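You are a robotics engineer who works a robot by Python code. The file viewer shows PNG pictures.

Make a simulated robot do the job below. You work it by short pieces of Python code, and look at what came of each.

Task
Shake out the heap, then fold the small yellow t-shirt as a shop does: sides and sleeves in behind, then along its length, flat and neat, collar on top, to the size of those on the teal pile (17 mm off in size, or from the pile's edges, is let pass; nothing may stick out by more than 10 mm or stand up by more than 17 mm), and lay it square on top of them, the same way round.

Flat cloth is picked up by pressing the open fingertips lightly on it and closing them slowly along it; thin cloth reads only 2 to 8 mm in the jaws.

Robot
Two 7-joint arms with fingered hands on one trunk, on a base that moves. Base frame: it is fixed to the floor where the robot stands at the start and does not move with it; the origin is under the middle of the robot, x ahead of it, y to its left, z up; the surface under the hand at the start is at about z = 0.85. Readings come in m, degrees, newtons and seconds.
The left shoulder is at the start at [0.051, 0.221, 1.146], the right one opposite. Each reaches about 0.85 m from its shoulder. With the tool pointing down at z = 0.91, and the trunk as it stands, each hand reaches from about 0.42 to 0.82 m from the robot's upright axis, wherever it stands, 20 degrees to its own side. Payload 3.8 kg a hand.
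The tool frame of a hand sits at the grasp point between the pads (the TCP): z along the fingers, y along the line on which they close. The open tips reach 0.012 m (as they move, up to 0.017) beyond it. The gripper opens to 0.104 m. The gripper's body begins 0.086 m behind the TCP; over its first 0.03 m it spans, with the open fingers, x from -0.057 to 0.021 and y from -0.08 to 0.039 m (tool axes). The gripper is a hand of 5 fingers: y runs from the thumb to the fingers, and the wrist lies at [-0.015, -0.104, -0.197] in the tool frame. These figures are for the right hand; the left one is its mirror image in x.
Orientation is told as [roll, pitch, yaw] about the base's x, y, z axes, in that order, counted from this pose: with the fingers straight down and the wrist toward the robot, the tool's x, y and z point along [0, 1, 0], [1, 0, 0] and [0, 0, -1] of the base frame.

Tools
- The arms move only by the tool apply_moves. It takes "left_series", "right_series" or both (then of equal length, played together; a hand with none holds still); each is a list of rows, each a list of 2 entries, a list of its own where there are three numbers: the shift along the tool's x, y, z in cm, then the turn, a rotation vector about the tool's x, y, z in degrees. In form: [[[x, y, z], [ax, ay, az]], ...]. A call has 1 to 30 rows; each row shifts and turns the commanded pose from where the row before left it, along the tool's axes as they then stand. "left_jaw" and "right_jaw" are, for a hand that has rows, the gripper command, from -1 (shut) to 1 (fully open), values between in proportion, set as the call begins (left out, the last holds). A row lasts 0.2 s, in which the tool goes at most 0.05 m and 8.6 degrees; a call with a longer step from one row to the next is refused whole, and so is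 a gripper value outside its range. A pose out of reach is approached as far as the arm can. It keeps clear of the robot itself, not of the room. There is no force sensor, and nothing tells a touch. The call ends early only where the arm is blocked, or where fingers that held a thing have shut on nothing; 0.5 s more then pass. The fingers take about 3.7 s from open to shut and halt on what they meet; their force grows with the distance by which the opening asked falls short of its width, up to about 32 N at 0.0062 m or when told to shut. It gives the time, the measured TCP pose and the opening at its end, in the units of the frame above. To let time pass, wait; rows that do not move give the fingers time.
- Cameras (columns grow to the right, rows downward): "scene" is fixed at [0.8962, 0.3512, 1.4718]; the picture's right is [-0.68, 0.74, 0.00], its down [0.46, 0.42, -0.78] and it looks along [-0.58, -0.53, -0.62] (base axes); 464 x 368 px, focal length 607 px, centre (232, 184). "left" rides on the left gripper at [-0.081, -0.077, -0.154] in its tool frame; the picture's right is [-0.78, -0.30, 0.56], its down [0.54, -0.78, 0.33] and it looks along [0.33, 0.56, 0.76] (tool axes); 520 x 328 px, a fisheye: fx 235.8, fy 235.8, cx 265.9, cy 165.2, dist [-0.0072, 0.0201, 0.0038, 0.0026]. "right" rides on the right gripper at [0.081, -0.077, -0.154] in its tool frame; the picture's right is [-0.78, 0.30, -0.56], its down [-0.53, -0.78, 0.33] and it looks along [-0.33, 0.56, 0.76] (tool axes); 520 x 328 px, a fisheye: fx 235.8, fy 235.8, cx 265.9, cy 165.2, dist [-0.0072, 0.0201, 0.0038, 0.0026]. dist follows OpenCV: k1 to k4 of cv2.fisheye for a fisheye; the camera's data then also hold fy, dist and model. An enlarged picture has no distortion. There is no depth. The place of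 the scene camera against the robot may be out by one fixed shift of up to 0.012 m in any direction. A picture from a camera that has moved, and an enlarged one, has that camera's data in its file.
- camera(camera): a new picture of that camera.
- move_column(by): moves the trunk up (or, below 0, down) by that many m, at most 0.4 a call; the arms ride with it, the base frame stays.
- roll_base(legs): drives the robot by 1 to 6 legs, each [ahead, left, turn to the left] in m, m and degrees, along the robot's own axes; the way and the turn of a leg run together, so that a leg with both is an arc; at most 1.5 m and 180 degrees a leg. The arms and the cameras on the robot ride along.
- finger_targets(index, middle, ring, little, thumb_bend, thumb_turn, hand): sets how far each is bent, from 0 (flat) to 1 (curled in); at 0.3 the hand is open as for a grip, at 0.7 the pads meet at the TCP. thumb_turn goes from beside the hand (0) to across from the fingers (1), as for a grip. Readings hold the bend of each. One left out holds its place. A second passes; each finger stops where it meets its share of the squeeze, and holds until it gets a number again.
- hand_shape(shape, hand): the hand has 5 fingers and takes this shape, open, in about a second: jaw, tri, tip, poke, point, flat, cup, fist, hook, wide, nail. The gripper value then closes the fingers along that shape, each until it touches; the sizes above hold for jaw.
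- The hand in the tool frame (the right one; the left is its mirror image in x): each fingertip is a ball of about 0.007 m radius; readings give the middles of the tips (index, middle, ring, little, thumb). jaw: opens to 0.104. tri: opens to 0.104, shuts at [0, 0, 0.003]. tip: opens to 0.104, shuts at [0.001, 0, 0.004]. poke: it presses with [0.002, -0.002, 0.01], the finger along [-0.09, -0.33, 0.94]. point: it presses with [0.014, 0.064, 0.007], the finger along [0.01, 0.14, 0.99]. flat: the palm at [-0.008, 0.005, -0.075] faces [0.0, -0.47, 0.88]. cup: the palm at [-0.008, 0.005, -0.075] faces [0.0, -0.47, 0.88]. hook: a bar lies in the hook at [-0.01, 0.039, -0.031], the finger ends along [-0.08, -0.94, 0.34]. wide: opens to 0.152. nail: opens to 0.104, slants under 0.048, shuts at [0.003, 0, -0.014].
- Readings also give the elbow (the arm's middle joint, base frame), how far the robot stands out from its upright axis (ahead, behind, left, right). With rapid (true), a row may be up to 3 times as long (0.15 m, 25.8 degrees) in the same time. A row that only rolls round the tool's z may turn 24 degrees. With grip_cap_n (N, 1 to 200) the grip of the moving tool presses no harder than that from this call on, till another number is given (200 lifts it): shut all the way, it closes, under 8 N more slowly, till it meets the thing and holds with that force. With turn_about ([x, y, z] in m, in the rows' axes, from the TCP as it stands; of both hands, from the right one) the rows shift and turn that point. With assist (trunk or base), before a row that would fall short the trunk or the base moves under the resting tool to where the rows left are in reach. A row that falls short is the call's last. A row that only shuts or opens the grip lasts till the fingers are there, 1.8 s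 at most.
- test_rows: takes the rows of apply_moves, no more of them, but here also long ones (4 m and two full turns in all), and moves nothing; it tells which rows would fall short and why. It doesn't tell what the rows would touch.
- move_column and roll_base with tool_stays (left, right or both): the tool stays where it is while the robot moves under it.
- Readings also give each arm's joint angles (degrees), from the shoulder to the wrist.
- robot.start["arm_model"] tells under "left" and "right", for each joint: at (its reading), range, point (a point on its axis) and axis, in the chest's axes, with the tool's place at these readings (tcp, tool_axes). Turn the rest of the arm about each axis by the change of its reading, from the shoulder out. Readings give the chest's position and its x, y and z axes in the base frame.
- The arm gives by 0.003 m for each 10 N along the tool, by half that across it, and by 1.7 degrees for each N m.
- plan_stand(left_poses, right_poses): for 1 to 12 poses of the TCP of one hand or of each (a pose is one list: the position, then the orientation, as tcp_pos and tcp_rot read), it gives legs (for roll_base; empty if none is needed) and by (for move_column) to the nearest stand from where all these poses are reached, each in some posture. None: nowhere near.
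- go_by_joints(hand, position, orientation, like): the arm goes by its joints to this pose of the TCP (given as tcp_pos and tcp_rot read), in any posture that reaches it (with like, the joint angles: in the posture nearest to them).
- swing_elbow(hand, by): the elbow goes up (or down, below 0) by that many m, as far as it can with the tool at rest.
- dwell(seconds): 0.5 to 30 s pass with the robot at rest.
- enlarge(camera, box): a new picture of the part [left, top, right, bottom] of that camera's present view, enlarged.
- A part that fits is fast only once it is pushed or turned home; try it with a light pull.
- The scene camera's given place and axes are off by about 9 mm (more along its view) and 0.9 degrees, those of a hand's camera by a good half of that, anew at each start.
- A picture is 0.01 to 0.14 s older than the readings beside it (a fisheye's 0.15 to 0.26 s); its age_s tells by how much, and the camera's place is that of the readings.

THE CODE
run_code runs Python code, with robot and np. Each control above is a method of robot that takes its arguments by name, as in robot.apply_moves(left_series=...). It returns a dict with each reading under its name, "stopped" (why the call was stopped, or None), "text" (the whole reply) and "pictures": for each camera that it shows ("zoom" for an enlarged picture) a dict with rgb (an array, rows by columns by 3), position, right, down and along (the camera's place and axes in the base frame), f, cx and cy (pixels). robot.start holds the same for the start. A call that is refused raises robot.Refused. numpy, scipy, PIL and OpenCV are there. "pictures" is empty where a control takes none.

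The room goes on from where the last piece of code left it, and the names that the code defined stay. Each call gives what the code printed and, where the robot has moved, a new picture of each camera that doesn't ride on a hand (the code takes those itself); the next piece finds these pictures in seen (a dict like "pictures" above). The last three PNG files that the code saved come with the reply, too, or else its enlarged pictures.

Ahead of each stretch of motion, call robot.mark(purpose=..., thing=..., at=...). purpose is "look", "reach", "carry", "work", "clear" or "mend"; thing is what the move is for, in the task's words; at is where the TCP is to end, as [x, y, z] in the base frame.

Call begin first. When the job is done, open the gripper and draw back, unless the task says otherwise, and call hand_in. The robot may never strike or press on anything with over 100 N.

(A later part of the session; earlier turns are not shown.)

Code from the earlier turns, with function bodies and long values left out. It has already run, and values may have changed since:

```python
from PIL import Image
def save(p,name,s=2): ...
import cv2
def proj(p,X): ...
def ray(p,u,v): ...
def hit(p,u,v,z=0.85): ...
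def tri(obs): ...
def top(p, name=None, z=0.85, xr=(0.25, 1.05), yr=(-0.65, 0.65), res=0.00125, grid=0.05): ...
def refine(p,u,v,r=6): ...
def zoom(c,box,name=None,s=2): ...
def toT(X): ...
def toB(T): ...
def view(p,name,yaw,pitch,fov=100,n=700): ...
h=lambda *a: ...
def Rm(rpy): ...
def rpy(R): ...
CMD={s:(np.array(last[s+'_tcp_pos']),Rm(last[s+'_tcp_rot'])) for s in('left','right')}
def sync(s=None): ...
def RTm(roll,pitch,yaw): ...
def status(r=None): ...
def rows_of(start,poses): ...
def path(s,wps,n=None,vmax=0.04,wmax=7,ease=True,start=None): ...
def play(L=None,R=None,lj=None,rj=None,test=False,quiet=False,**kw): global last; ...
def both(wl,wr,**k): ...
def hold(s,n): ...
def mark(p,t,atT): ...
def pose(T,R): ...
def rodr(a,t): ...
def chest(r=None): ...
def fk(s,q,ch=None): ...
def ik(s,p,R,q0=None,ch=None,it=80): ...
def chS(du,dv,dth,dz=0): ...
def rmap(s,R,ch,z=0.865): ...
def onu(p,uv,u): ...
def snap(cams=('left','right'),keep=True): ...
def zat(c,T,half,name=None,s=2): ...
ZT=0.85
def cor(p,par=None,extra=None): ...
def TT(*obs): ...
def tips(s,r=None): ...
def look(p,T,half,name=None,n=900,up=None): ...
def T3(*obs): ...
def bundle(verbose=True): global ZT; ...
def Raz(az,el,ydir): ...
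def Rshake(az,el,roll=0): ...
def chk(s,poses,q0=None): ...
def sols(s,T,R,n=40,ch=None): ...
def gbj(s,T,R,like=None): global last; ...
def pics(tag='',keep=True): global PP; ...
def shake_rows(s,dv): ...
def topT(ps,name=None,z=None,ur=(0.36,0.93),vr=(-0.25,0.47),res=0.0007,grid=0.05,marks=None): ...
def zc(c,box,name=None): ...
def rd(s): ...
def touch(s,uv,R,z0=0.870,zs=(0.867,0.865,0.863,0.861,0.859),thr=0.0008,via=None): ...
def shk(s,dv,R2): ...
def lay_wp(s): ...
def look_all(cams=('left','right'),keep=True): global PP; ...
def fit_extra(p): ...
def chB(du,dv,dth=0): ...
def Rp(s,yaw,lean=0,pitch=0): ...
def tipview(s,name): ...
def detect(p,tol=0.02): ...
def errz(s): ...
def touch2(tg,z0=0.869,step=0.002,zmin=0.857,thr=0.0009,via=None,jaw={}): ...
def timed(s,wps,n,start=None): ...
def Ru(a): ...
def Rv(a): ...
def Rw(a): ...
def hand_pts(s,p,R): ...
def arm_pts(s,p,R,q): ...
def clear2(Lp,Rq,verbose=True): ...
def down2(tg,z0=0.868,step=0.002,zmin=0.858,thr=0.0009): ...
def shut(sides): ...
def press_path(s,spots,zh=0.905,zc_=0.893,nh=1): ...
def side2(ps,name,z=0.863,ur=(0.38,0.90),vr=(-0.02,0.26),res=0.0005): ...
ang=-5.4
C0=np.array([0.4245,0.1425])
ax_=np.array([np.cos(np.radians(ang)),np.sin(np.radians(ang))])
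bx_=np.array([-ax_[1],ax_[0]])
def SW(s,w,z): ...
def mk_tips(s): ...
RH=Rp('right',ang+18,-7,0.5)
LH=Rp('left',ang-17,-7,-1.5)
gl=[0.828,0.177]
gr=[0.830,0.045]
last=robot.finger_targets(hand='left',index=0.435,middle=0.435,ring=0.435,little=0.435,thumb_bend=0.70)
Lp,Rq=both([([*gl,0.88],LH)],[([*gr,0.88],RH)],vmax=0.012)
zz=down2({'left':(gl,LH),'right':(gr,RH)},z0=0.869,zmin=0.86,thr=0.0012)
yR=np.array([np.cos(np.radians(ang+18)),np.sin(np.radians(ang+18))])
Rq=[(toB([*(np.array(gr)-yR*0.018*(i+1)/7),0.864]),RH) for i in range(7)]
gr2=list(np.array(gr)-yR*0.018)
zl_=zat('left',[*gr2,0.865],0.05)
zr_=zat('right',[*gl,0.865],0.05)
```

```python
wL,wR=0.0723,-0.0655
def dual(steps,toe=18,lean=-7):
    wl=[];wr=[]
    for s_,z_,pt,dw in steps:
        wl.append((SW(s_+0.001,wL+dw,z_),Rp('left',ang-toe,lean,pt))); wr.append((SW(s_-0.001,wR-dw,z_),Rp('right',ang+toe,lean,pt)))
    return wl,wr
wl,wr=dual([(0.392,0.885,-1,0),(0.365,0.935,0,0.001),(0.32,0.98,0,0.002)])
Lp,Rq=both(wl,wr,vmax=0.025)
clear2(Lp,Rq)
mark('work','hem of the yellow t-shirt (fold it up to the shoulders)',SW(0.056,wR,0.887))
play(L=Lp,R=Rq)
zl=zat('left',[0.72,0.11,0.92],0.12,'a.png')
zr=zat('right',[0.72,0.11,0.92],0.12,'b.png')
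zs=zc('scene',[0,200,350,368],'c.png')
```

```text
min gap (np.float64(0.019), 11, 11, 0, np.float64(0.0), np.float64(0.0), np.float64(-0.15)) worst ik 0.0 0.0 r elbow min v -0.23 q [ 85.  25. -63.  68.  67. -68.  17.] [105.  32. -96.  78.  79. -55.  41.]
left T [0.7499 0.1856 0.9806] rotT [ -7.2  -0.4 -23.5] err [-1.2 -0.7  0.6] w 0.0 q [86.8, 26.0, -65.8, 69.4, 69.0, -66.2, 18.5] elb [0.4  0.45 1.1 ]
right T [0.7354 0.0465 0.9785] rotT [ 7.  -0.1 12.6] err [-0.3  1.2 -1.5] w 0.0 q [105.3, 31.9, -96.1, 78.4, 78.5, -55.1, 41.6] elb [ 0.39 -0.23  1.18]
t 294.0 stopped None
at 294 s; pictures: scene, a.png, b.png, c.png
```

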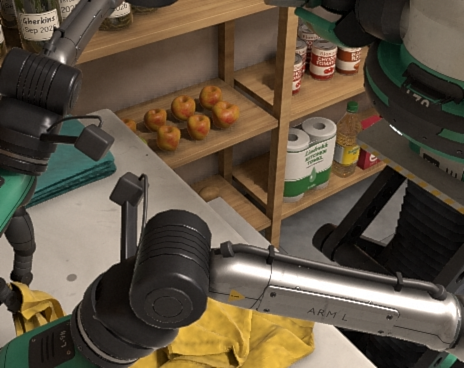

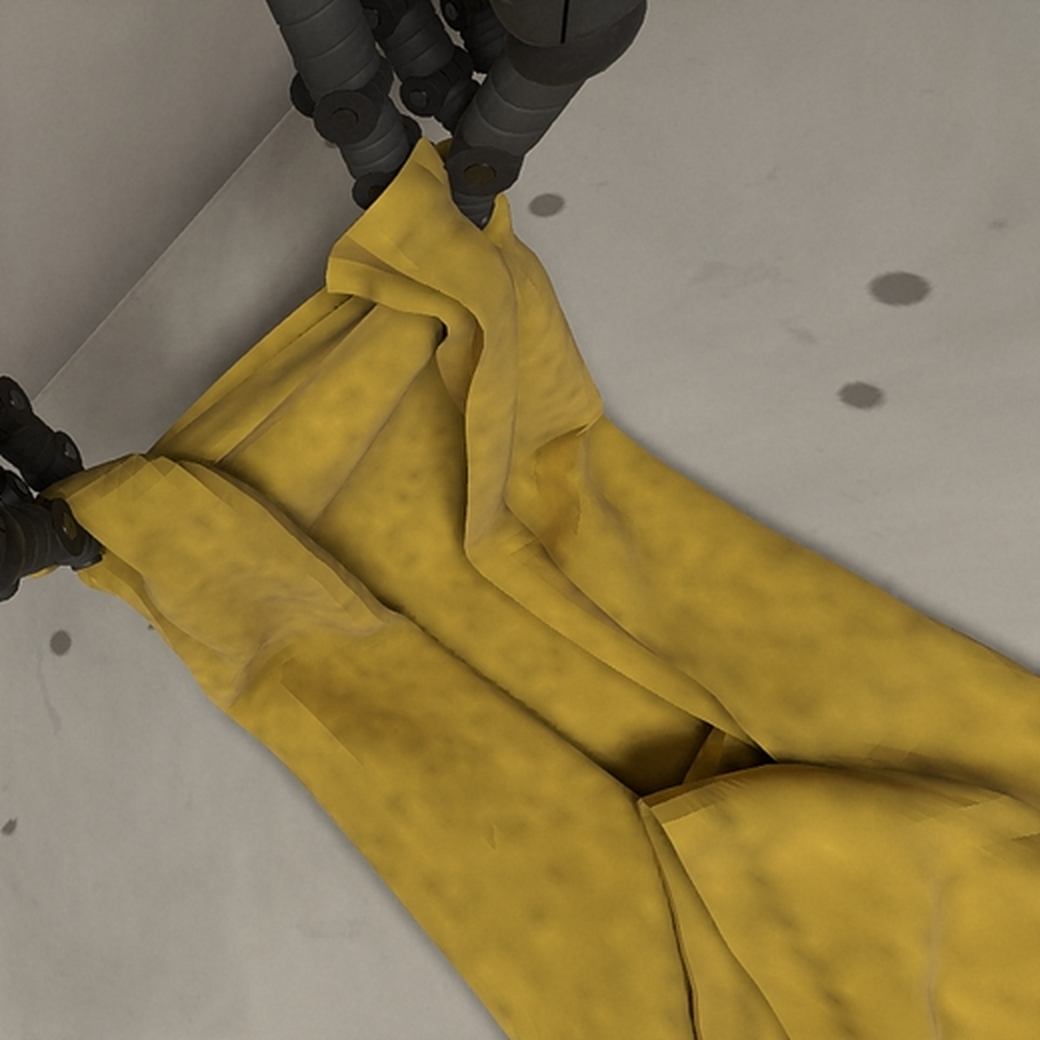

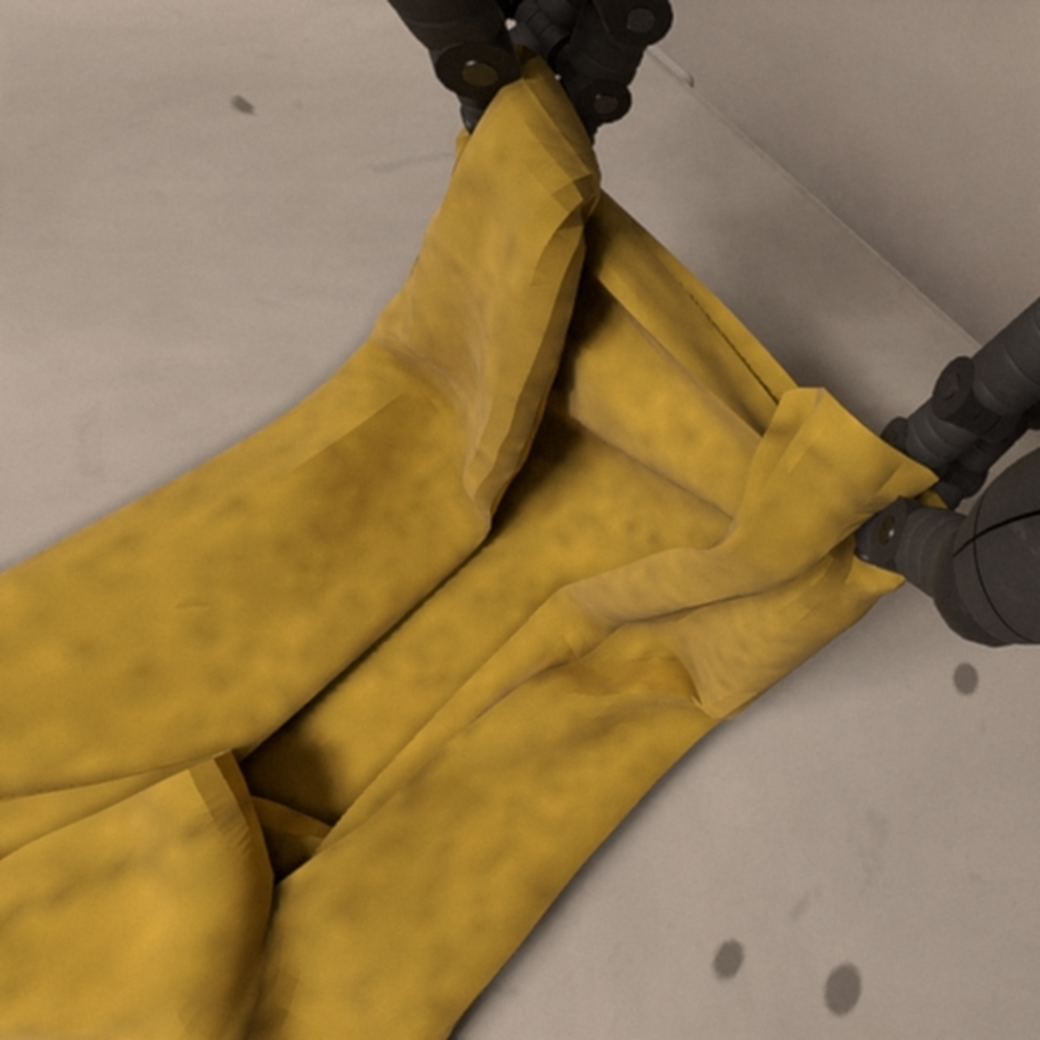

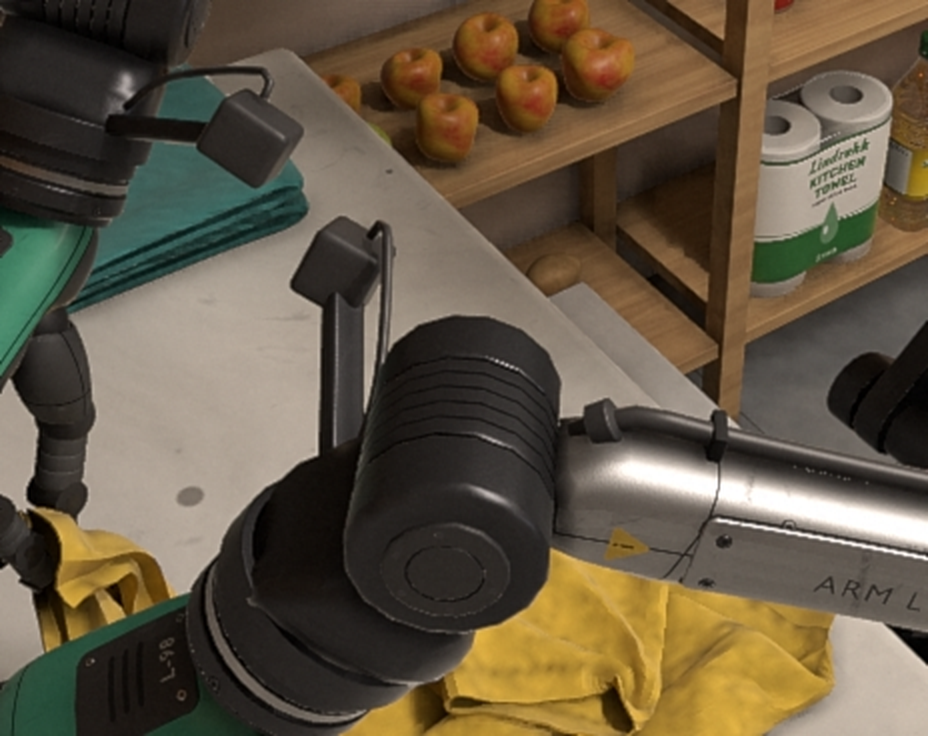

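```python
wl,wr=dual([(0.27,1.01,0,0.002),(0.21,1.022,0,0.002),(0.14,0.995,0,0.002),(0.09,0.945,0,0.002),(0.068,0.91,0,0.002)])
Lp,Rq=both(wl,wr,vmax=0.028)
clear2(Lp,Rq)
r=play(L=Lp,R=Rq,test=True)
if 'every row' in r['text']:
    play(L=Lp,R=Rq)
    zl=zat('left',[0.52,0.13,0.88],0.15,'a.png')
    zr=zat('right',[0.52,0.13,0.88],0.15,'b.png')
    zs=zc('scene',[60,200,350,368],'c.png')
```

```text
min gap (np.float64(0.024), 11, 11, 0, np.float64(0.0), np.float64(0.0), np.float64(-0.23)) worst ik 0.0 0.0 r elbow min v -0.31 q [ 69.  61. -69. 134.  53. -67.  53.] [ 105.   51. -105.  137.   49.  -66.   86.]
every row is in reach
left fingertips at the last pose, as now bent (base frame): [[0.536, 0.101, 0.906], [0.541, 0.121, 0.905], [0.546, 0.136, 0.906], [0.557, 0.149, 0.917], [0.528, 0.112, 0.907]]
right fingertips at the last pose, as now bent (base frame): [[0.494, -0.011, 0.906], [0.49, -0.028, 0.905], [0.489, -0.048, 0.906], [0.492, -0.064, 0.916], [0.481, -0.018, 0.907]]
left T [0.499  0.2096 0.9102] rotT [ -7.3  -0.2 -23.5] err [-1.2 -0.4  0.2] w 0.0 q [70.0, 61.7, -69.9, 134.6, 53.4, -65.7, 53.0] elb [0.28 0.59 1.08]
right T [0.4845 0.0706 0.9094] rotT [ 7.3  0.1 12.6] err [-0.4  1.6 -0.6] w 0.0 q [103.5, 51.4, -104.2, 136.6, 48.7, -66.4, 85.8] elb [ 0.33 -0.31  1.16]
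t 297.6 stopped None
at 299 s; pictures: scene, a.png, b.png, c.png
```

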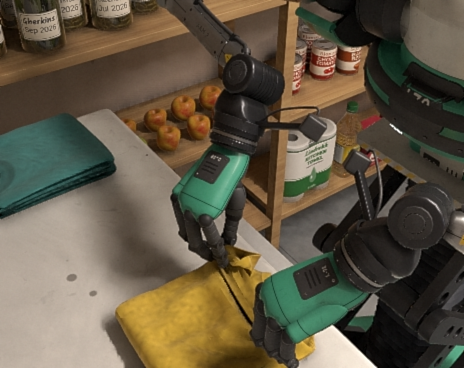

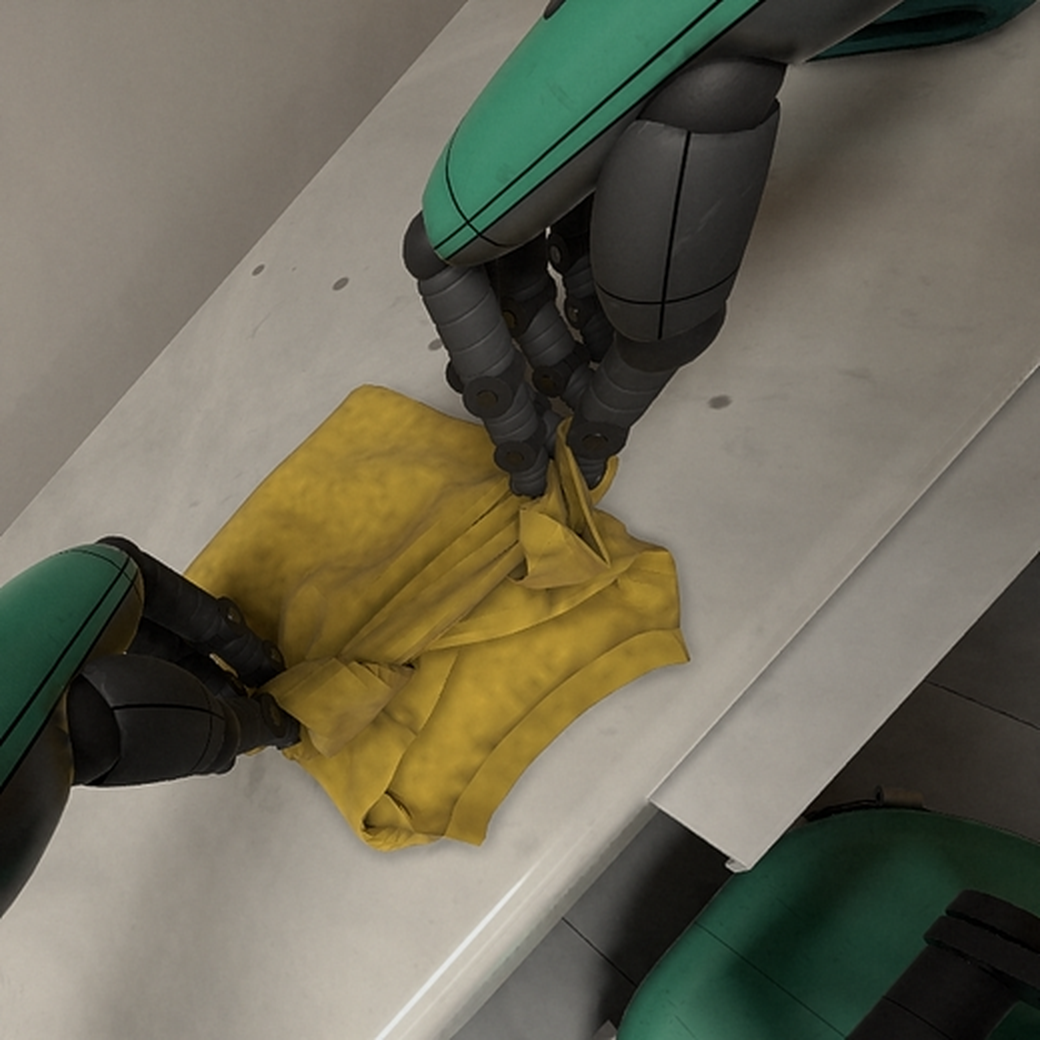

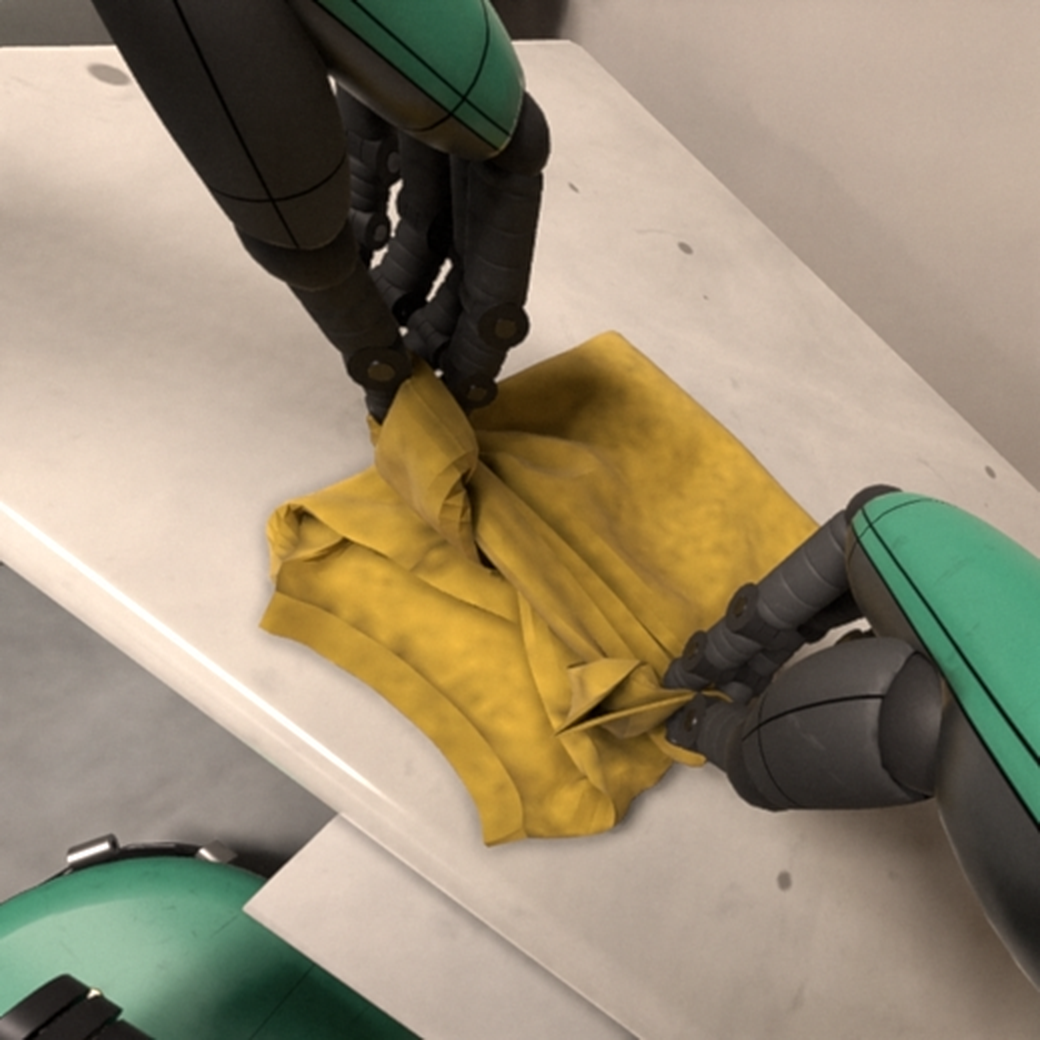

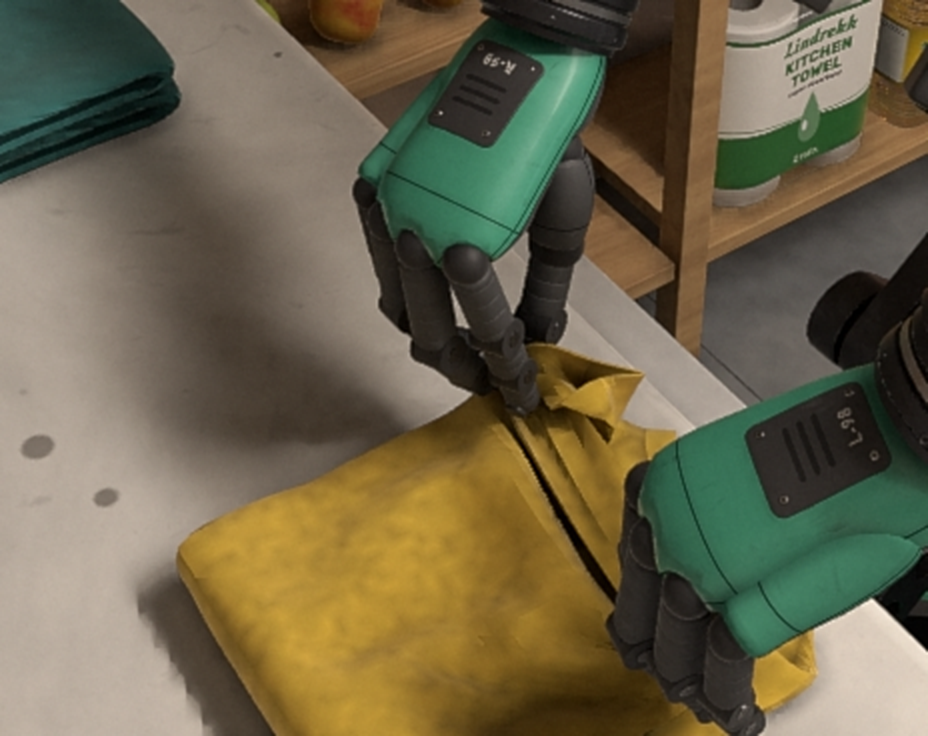

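```python
def ST(Tp): 
    d=np.array(Tp[:2])-C0; return np.round([d@ax_,d@bx_,Tp[2]],4)
X=TT((zs,181,548),(zl,362,386)); print('fold R',X,ST(X[0]))
X=TT((zl,481,845),(zr,260,626)); print('collar L',X,ST(X[0]))
X=TT((zl,690,660),(zr,487,845)); print('collar R',X,ST(X[0]))
for z in (0.87,0.88,0.89):
    print(z,'fold L',ST(toT(hit(cor(zr),*h(612,332),z))),'mid',ST(toT(hit(cor(zr),*h(730,435),z))),'scene',ST(toT(hit(cor(zs),*h(181,560),z))),ST(toT(hit(cor(zs),*h(277,734),z))))
side2([[zl],[zr],[zs]],'a.png',z=0.878,ur=(0.39,0.69),vr=(0.0,0.26),res=0.0005)
```

```text
fold R (array([0.623 , 0.0432, 0.877 ]), [0.0007, 0.0007]) [ 0.207  -0.0802  0.877 ]
collar L (array([0.4273, 0.1926, 0.8706]), [0.0009, 0.0009]) [-0.0019  0.0501  0.8706]
collar R (array([0.417 , 0.0949, 0.8605]), [0.0007, 0.0007]) [-0.003  -0.0481  0.8605]
0.87 fold L [0.2117 0.0916 0.87  ] mid [0.2214 0.0073 0.87  ] scene [ 0.2077 -0.0795  0.87  ] [0.2091 0.0102 0.87  ]
0.88 fold L [0.2    0.0852 0.88  ] mid [0.2092 0.0052 0.88  ] scene [ 0.21   -0.0714  0.88  ] [0.2114 0.0168 0.88  ]
0.89 fold L [0.1883 0.0788 0.89  ] mid [0.197  0.0031 0.89  ] scene [ 0.2123 -0.0634  0.89  ] [0.2137 0.0234 0.89  ]
at 299 s; pictures: a.png
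```

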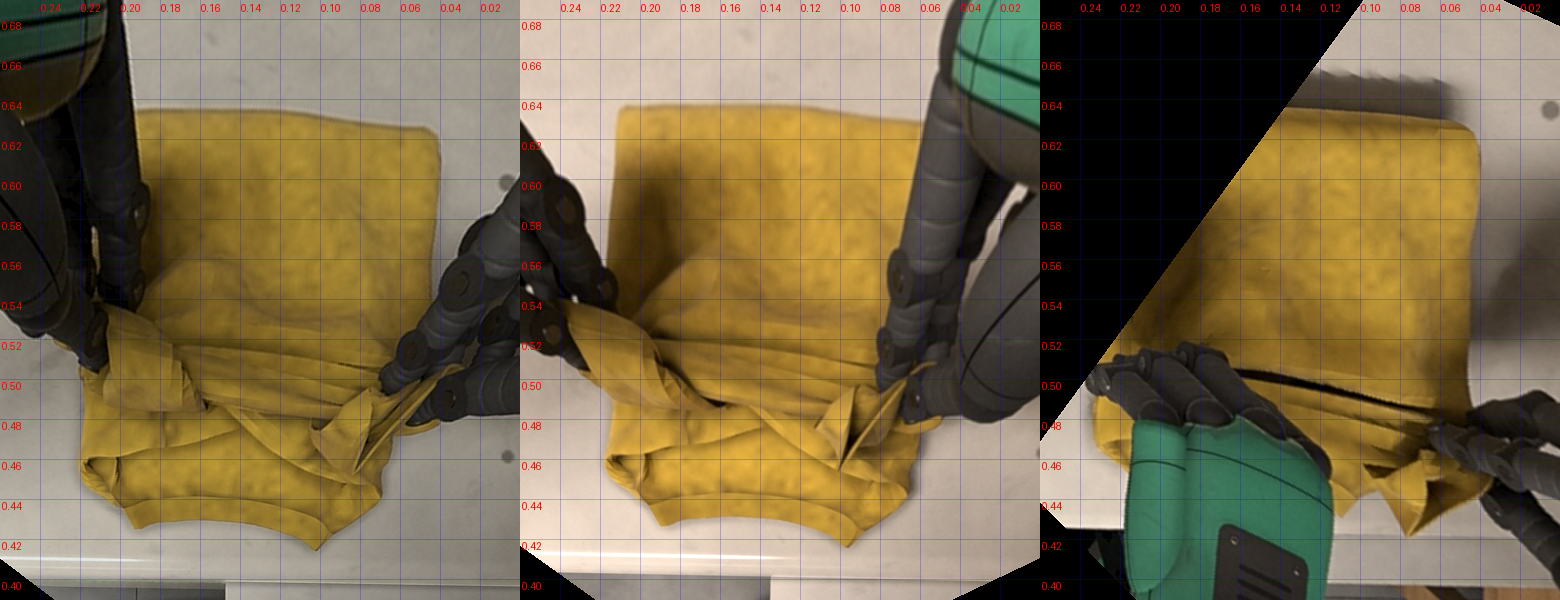

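```python
wl,wr=dual([(0.065,0.891,0,0.002)])
L1,R1_=both(wl,wr,vmax=0.008)
wl,wr=dual([(0.05,0.891,3,0.002),(0.034,0.892,6,0.002),(0.018,0.892,8,0.002),(0.006,0.894,9,0.002)],toe=20)
L2=timed('left',wl,9,start=L1[-1]); R2=timed('right',wr,9,start=R1_[-1])
L3=path('left',[(SW(0.01,0.085,0.925),Rp('left',ang-24,-5,8)),([0.53,0.30,0.985],Rp('left',-50,0,0))],n=9,start=L2[-1])
R3=path('right',[(SW(0.01,-0.08,0.925),Rp('right',ang+24,-5,8)),([0.53,-0.05,0.985],Rp('right',42,0,0))],n=9,start=R2[-1])
clear2(L1+L2+L3,R1_+R2+R3)
r=play(L=L1+L2+L3,R=R1_+R2+R3,test=True)
if 'every row' in r['text']:
    play(L=L1,R=R1_,quiet=True); print(rd('left')); print(rd('right'))
    play(L=hold('left',1)+L2,R=hold('right',1)+R2,lj=-0.45,rj=-0.45)
    zl=zat('left',[0.49,0.14,0.88],0.12,'a.png')
    zr=zat('right',[0.49,0.14,0.88],0.12,'b.png')
    zs=zc('scene',[100,220,350,368],'c.png')
```

```text
min gap (np.float64(0.011), 11, 11, 12, np.float64(0.0), np.float64(0.0), np.float64(-0.3)) worst ik 0.0 0.006 r elbow min v -0.37 q [ 77.  73. -61. 123.  91. -64.  -1.] [ 113.   73. -100.  126.   89.  -55.   13.]
every row is in reach
left fingertips at the last pose, as now bent (base frame): [[0.575, 0.183, 0.98], [0.589, 0.199, 0.982], [0.601, 0.21, 0.984], [0.615, 0.215, 0.997], [0.573, 0.197, 0.982]]
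right fingertips at the last pose, as now bent (base frame): [[0.512, -0.136, 0.98], [0.517, -0.153, 0.982], [0.525, -0.17, 0.985], [0.536, -0.181, 0.997], [0.505, -0.148, 0.982]]
z 0.8910 err [-1.2 -0.1  0. ] rot [-0.2 -0.3  0.1] tipsz [5.5 2.8 1.5 2.5] tipsy [13.4  5.5  2.8  0.4]
z 0.8910 err [-0.9  1.1 -0.2] rot [0.1 0.3 0. ] tipsz [ 4.6  2.9 -0.2  3. ] tipsy [ 5.6  1.1 -0.6 -6.8]
left T [0.4376 0.2156 0.8939] rotT [ -7.3   8.8 -25.3] err [-0.8 -0.2 -0.1] w 0.0282 q [68.8, 63.4, -70.3, 140.5, 58.7, -72.3, 54.0] elb [0.27 0.59 1.08]
right T [0.4221 0.0762 0.8936] rotT [ 7.4  9.  14.6] err [-1.   1.4 -0.4] w 0.0295 q [103.4, 49.7, -104.6, 141.2, 56.3, -69.8, 87.0] elb [ 0.34 -0.3   1.16]
t 305.8 stopped None
at 306 s; pictures: scene, a.png, b.png, c.png
```

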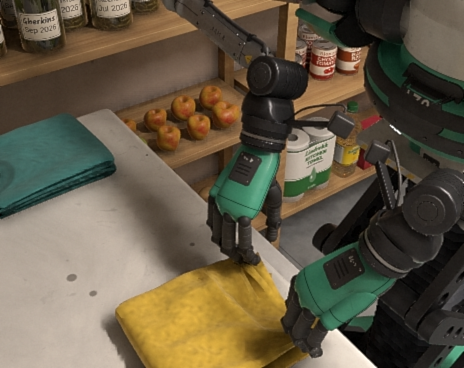

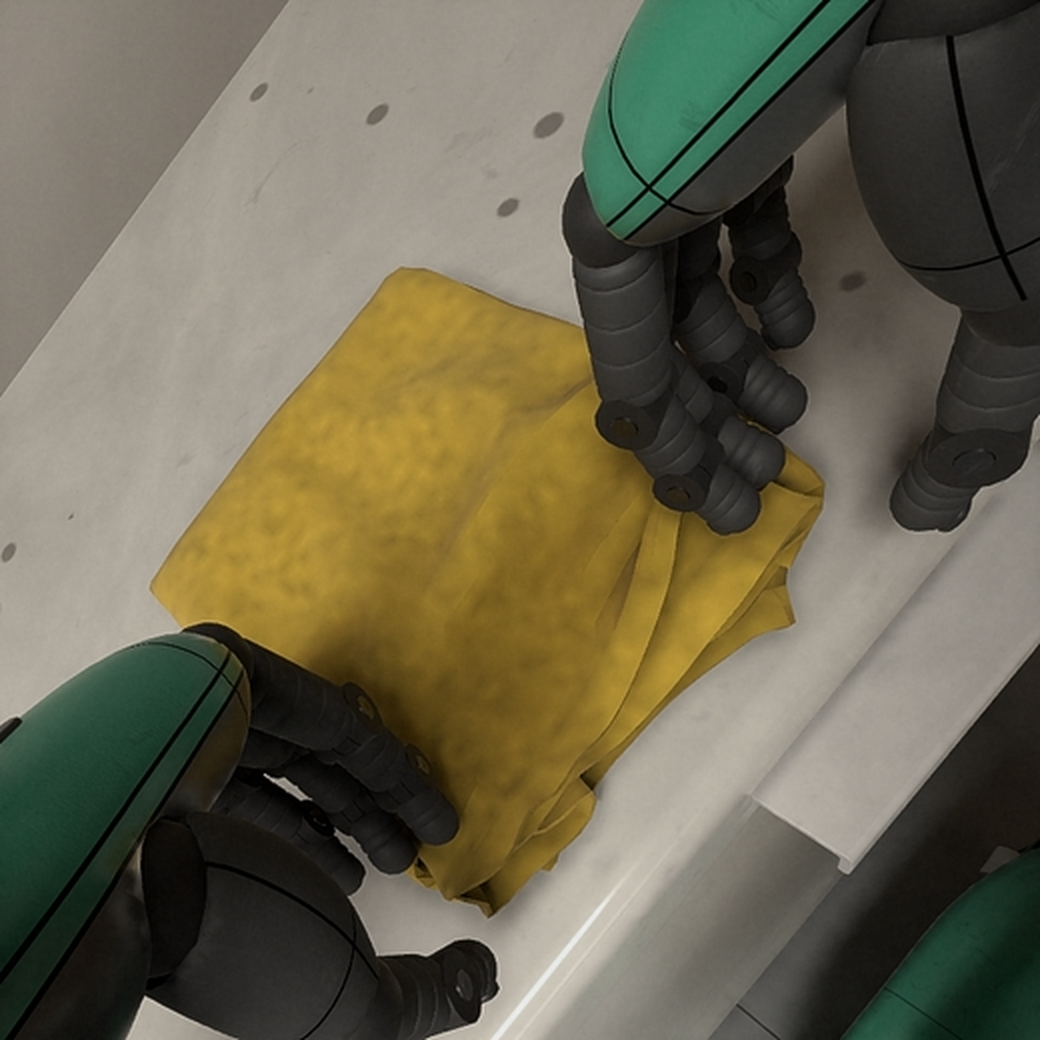

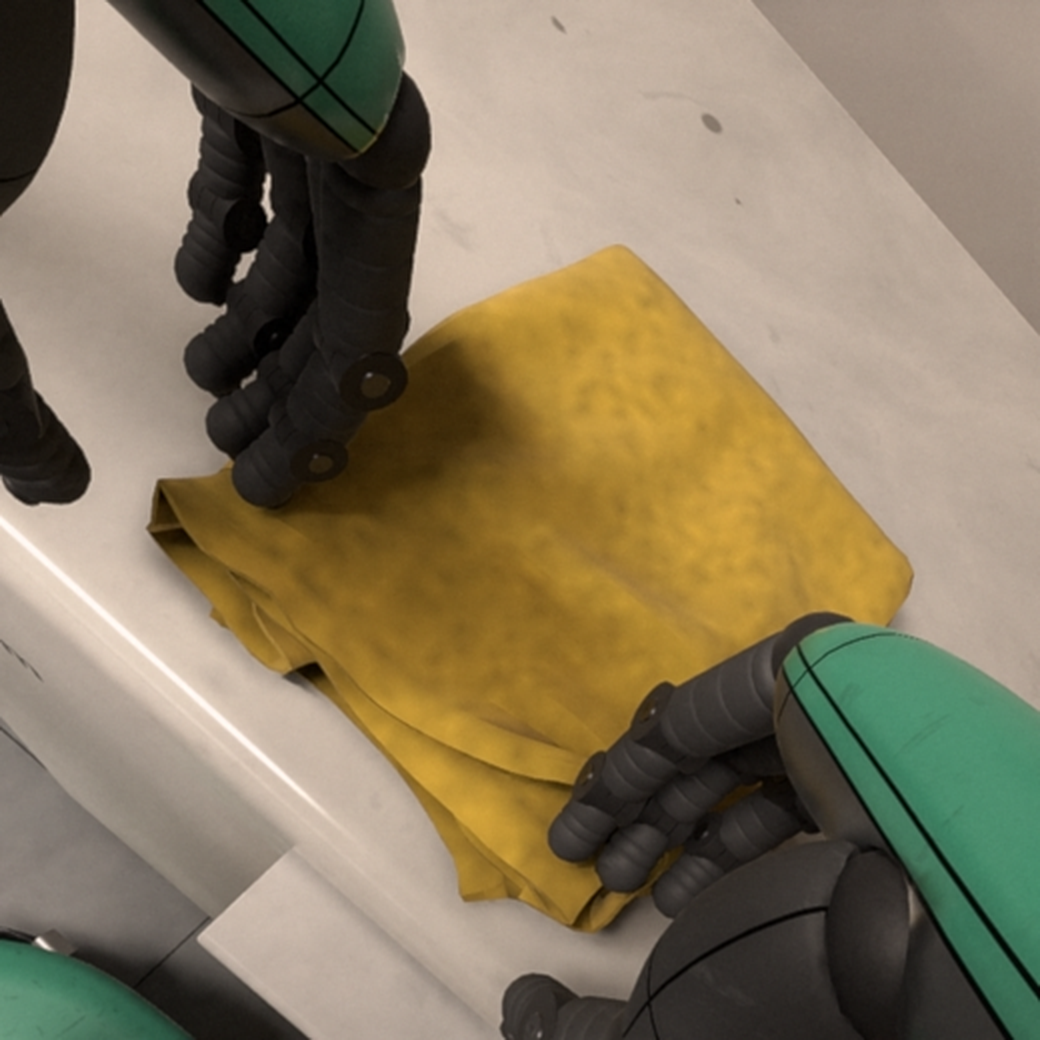

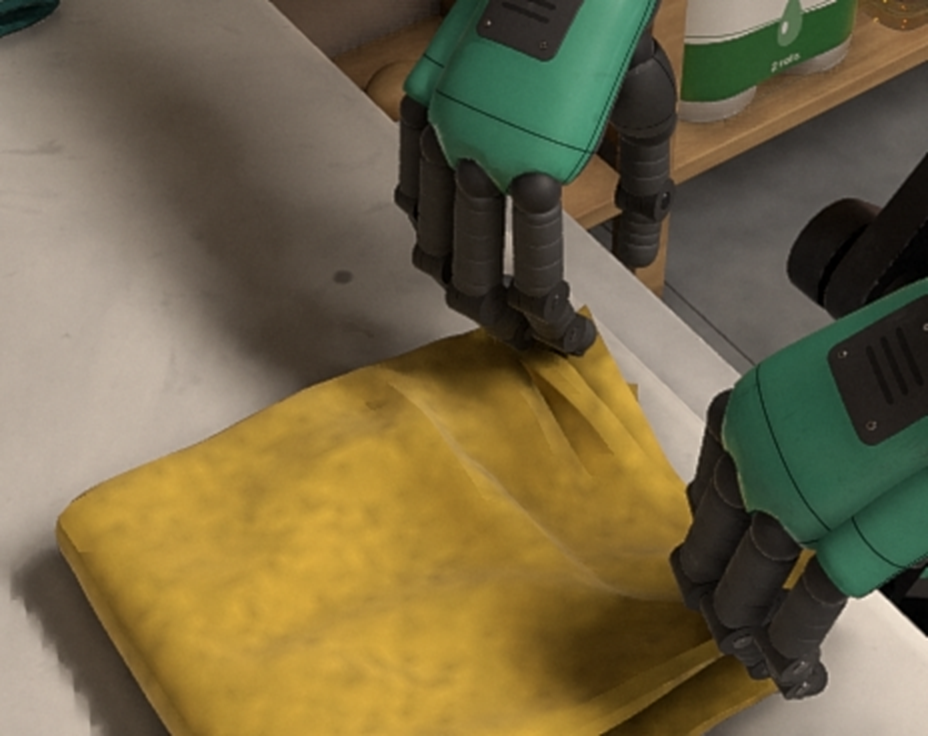

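```python
mark('clear','hem of the yellow t-shirt',[0.53,-0.05,0.985])
play(L=L3,R=R3)
PP=snap(('left','right'),keep=False)
zl=zat('left',[0.53,0.135,0.875],0.14,'a.png')
zr=zat('right',[0.53,0.135,0.875],0.14,'b.png')
zs=zc('scene',[100,220,350,368])
side2([[zl],[zr],[zs]],'c.png',z=0.876,ur=(0.39,0.69),vr=(0.0,0.26),res=0.0005)
```

```text
left T [0.5291 0.3004 0.9854] rotT [  0.1  -0.2 -50. ] err [-0.9  0.4  0.4] w 0.0282 q [76.5, 73.0, -60.0, 123.4, 90.6, -63.8, -1.3] elb [0.24 0.61 1.12]
right T [ 0.53   -0.0491  0.985 ] rotT [ 0.1  0.1 42.2] err [-0.   0.9  0. ] w 0.0297 q [111.0, 73.4, -97.2, 125.9, 88.8, -55.8, 12.2] elb [ 0.24 -0.37  1.17]
t 308.3 stopped None
at 308 s; pictures: scene, a.png, b.png, c.png
```

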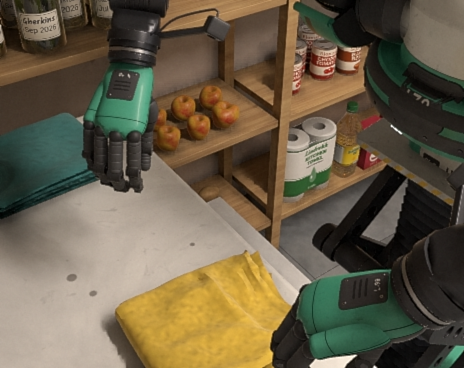

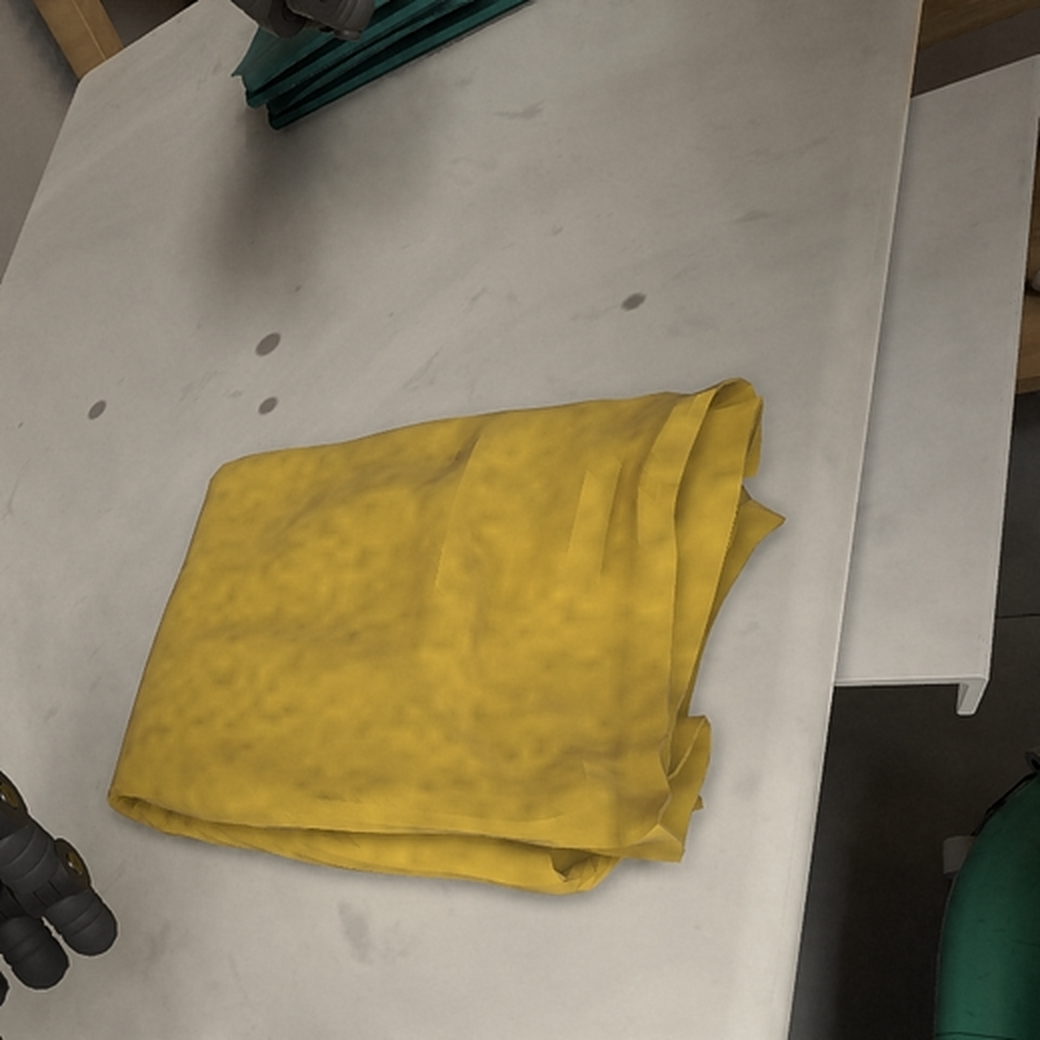

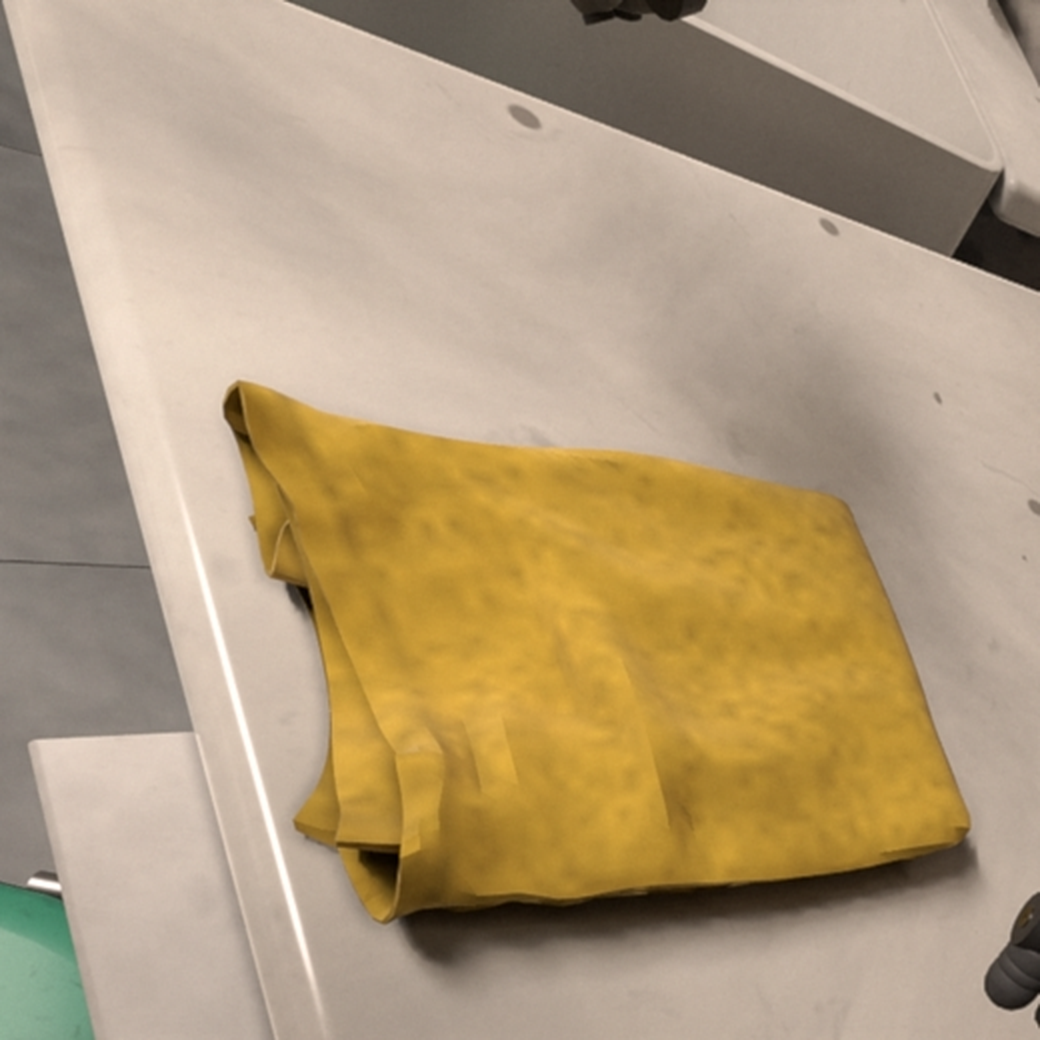

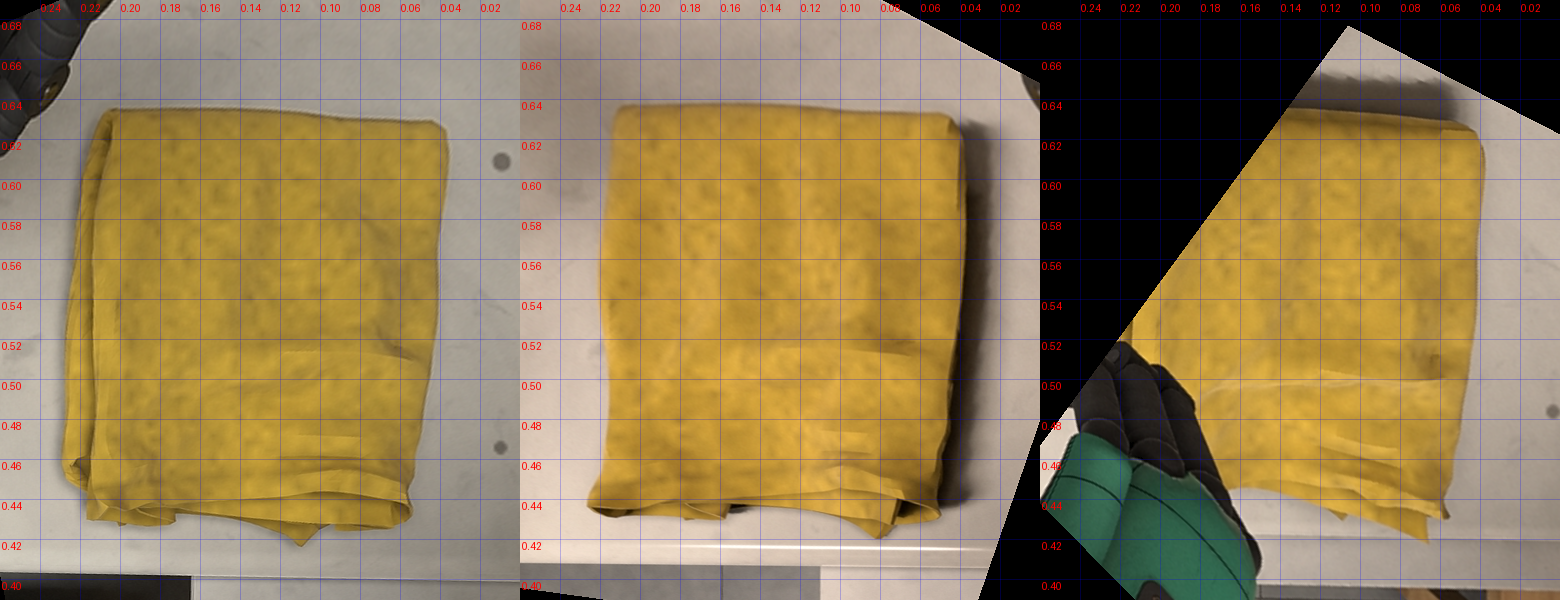

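```python
from scipy.ndimage import gaussian_filter, uniform_filter, median_filter
def rect(p,z,ur,vr,res):
    us=np.arange(ur[1],ur[0],-res); vs=np.arange(vr[1],vr[0],-res)
    X=toB(np.stack([np.repeat(us[:,None],len(vs),1),np.repeat(vs[None],len(us),0),np.full((len(us),len(vs)),z)],-1))
    uv=proj(cor(p),X).astype(np.float32); return cv2.remap(p['rgb'],uv[...,0],uv[...,1],cv2.INTER_LINEAR).astype(np.float32)
def hmap(p1,p2,ur,vr,zs_,res=0.001,win=9,du=0.0,dv=0.0):
    sc=[]
    def f(a):
        g=np.log(a[...,0]+a[...,1]+10); return gaussian_filter(g,0.8)-gaussian_filter(g,4)
    for z in zs_:
        a=f(rect(p1,z,ur,vr,res)); b=f(rect(p2,z,(ur[0]+du,ur[1]+du),(vr[0]+dv,vr[1]+dv),res))
        n=min(a.shape[0],b.shape[0]); m=min(a.shape[1],b.shape[1]); a=a[:n,:m]; b=b[:n,:m]
        sc.append(gaussian_filter(a*b,win)/np.sqrt(gaussian_filter(a*a,win)*gaussian_filter(b*b,win)+1e-12))
    n=min(s.shape[0] for s in sc); m=min(s.shape[1] for s in sc); sc=np.array([s[:n,:m] for s in sc]); return zs_[sc.argmax(0)],sc.max(0)
for nm,p,px in [('A',zl,(268,405)),('B',zl,(268,344)),('H',zl,(633,301)),('I',zr,(524,117)),('F',zr,(829,227)),('G',zr,(938,398))]: print(nm,np.round(toT(hit(cor(p),*h(*px),ZT)),4))
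ur_,vr_=(0.42,0.65),(0.03,0.23); zs_=np.arange(0.858,0.90,0.001)
best=max(((hmap(zl,zr,ur_,vr_,zs_[::2],du=du)[1].mean(),du) for du in np.arange(-0.004,0.0061,0.001))); print(best)
Hm,Cm=hmap(zl,zr,ur_,vr_,zs_,du=best[1])
print('     ',' '.join('%5.2f'%v for v in np.arange(0.21,0.04,-0.02)))
for u in np.arange(0.625,0.43,-0.02):
    print('%.3f'%u,' '.join(('%5.0f'%((Hm[int((ur_[1]-u)/0.001),int((vr_[1]-v)/0.001)]-0.853)*1000) if Cm[int((ur_[1]-u)/0.001),int((vr_[1]-v)/0.001)]>0.45 else '    .') for v in np.arange(0.21,0.04,-0.02)))
print({k:last[k] for k in last if 'stands' in k or 'robot' in k or 'trunk' in k or 'chest' in k})
```

```text
A [ 0.6264 -0.0167  0.8531]
B [ 0.6371 -0.0581  0.8531]
H [ 0.4715 -0.0162  0.8531]
I [0.5665 0.4291 0.8531]
F [0.7241 0.4322 0.8531]
G [0.7516 0.3179 0.8531]
(np.float32(0.52965134), np.float64(0.002))
       0.21  0.19  0.17  0.15  0.13  0.11  0.09  0.07  0.05
0.625    30    36    36    20    22    22    20    19     .
0.605     .    37    36    35    32    32     .     .     .
0.585     .    35    34    33    30    31    31    28     .
0.565     .    30    29    30    27     .    32    27     .
0.545     .     .    28    29    25    26    34     .     .
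0.525     .    29    28    29    25    26    34    33     .
0.505     .    28    28    27    28    27    33    31     .
0.485     .     .    17    14    13    20    26     .    17
0.465     .    21     .     8    10    19    28     .     .
0.445     .     .     8     7     5     5    29    29     .
{'trunk travel left (down, up)': [-0.224, 0.232], 'robot x, y, heading': [0.1025, 0.1034, -10.7], 'stands out': [0.52, 0.39, 0.57, 0.56], 'chest position': [0.1115, 0.1018, 1.1519], 'chest axes': [[0.9729, -0.1831, -0.1413], [0.185, 0.9827, 0.0], [0.1388, -0.0262, 0.99]]}
at 308 s; pictures: none, as the robot has not moved
```

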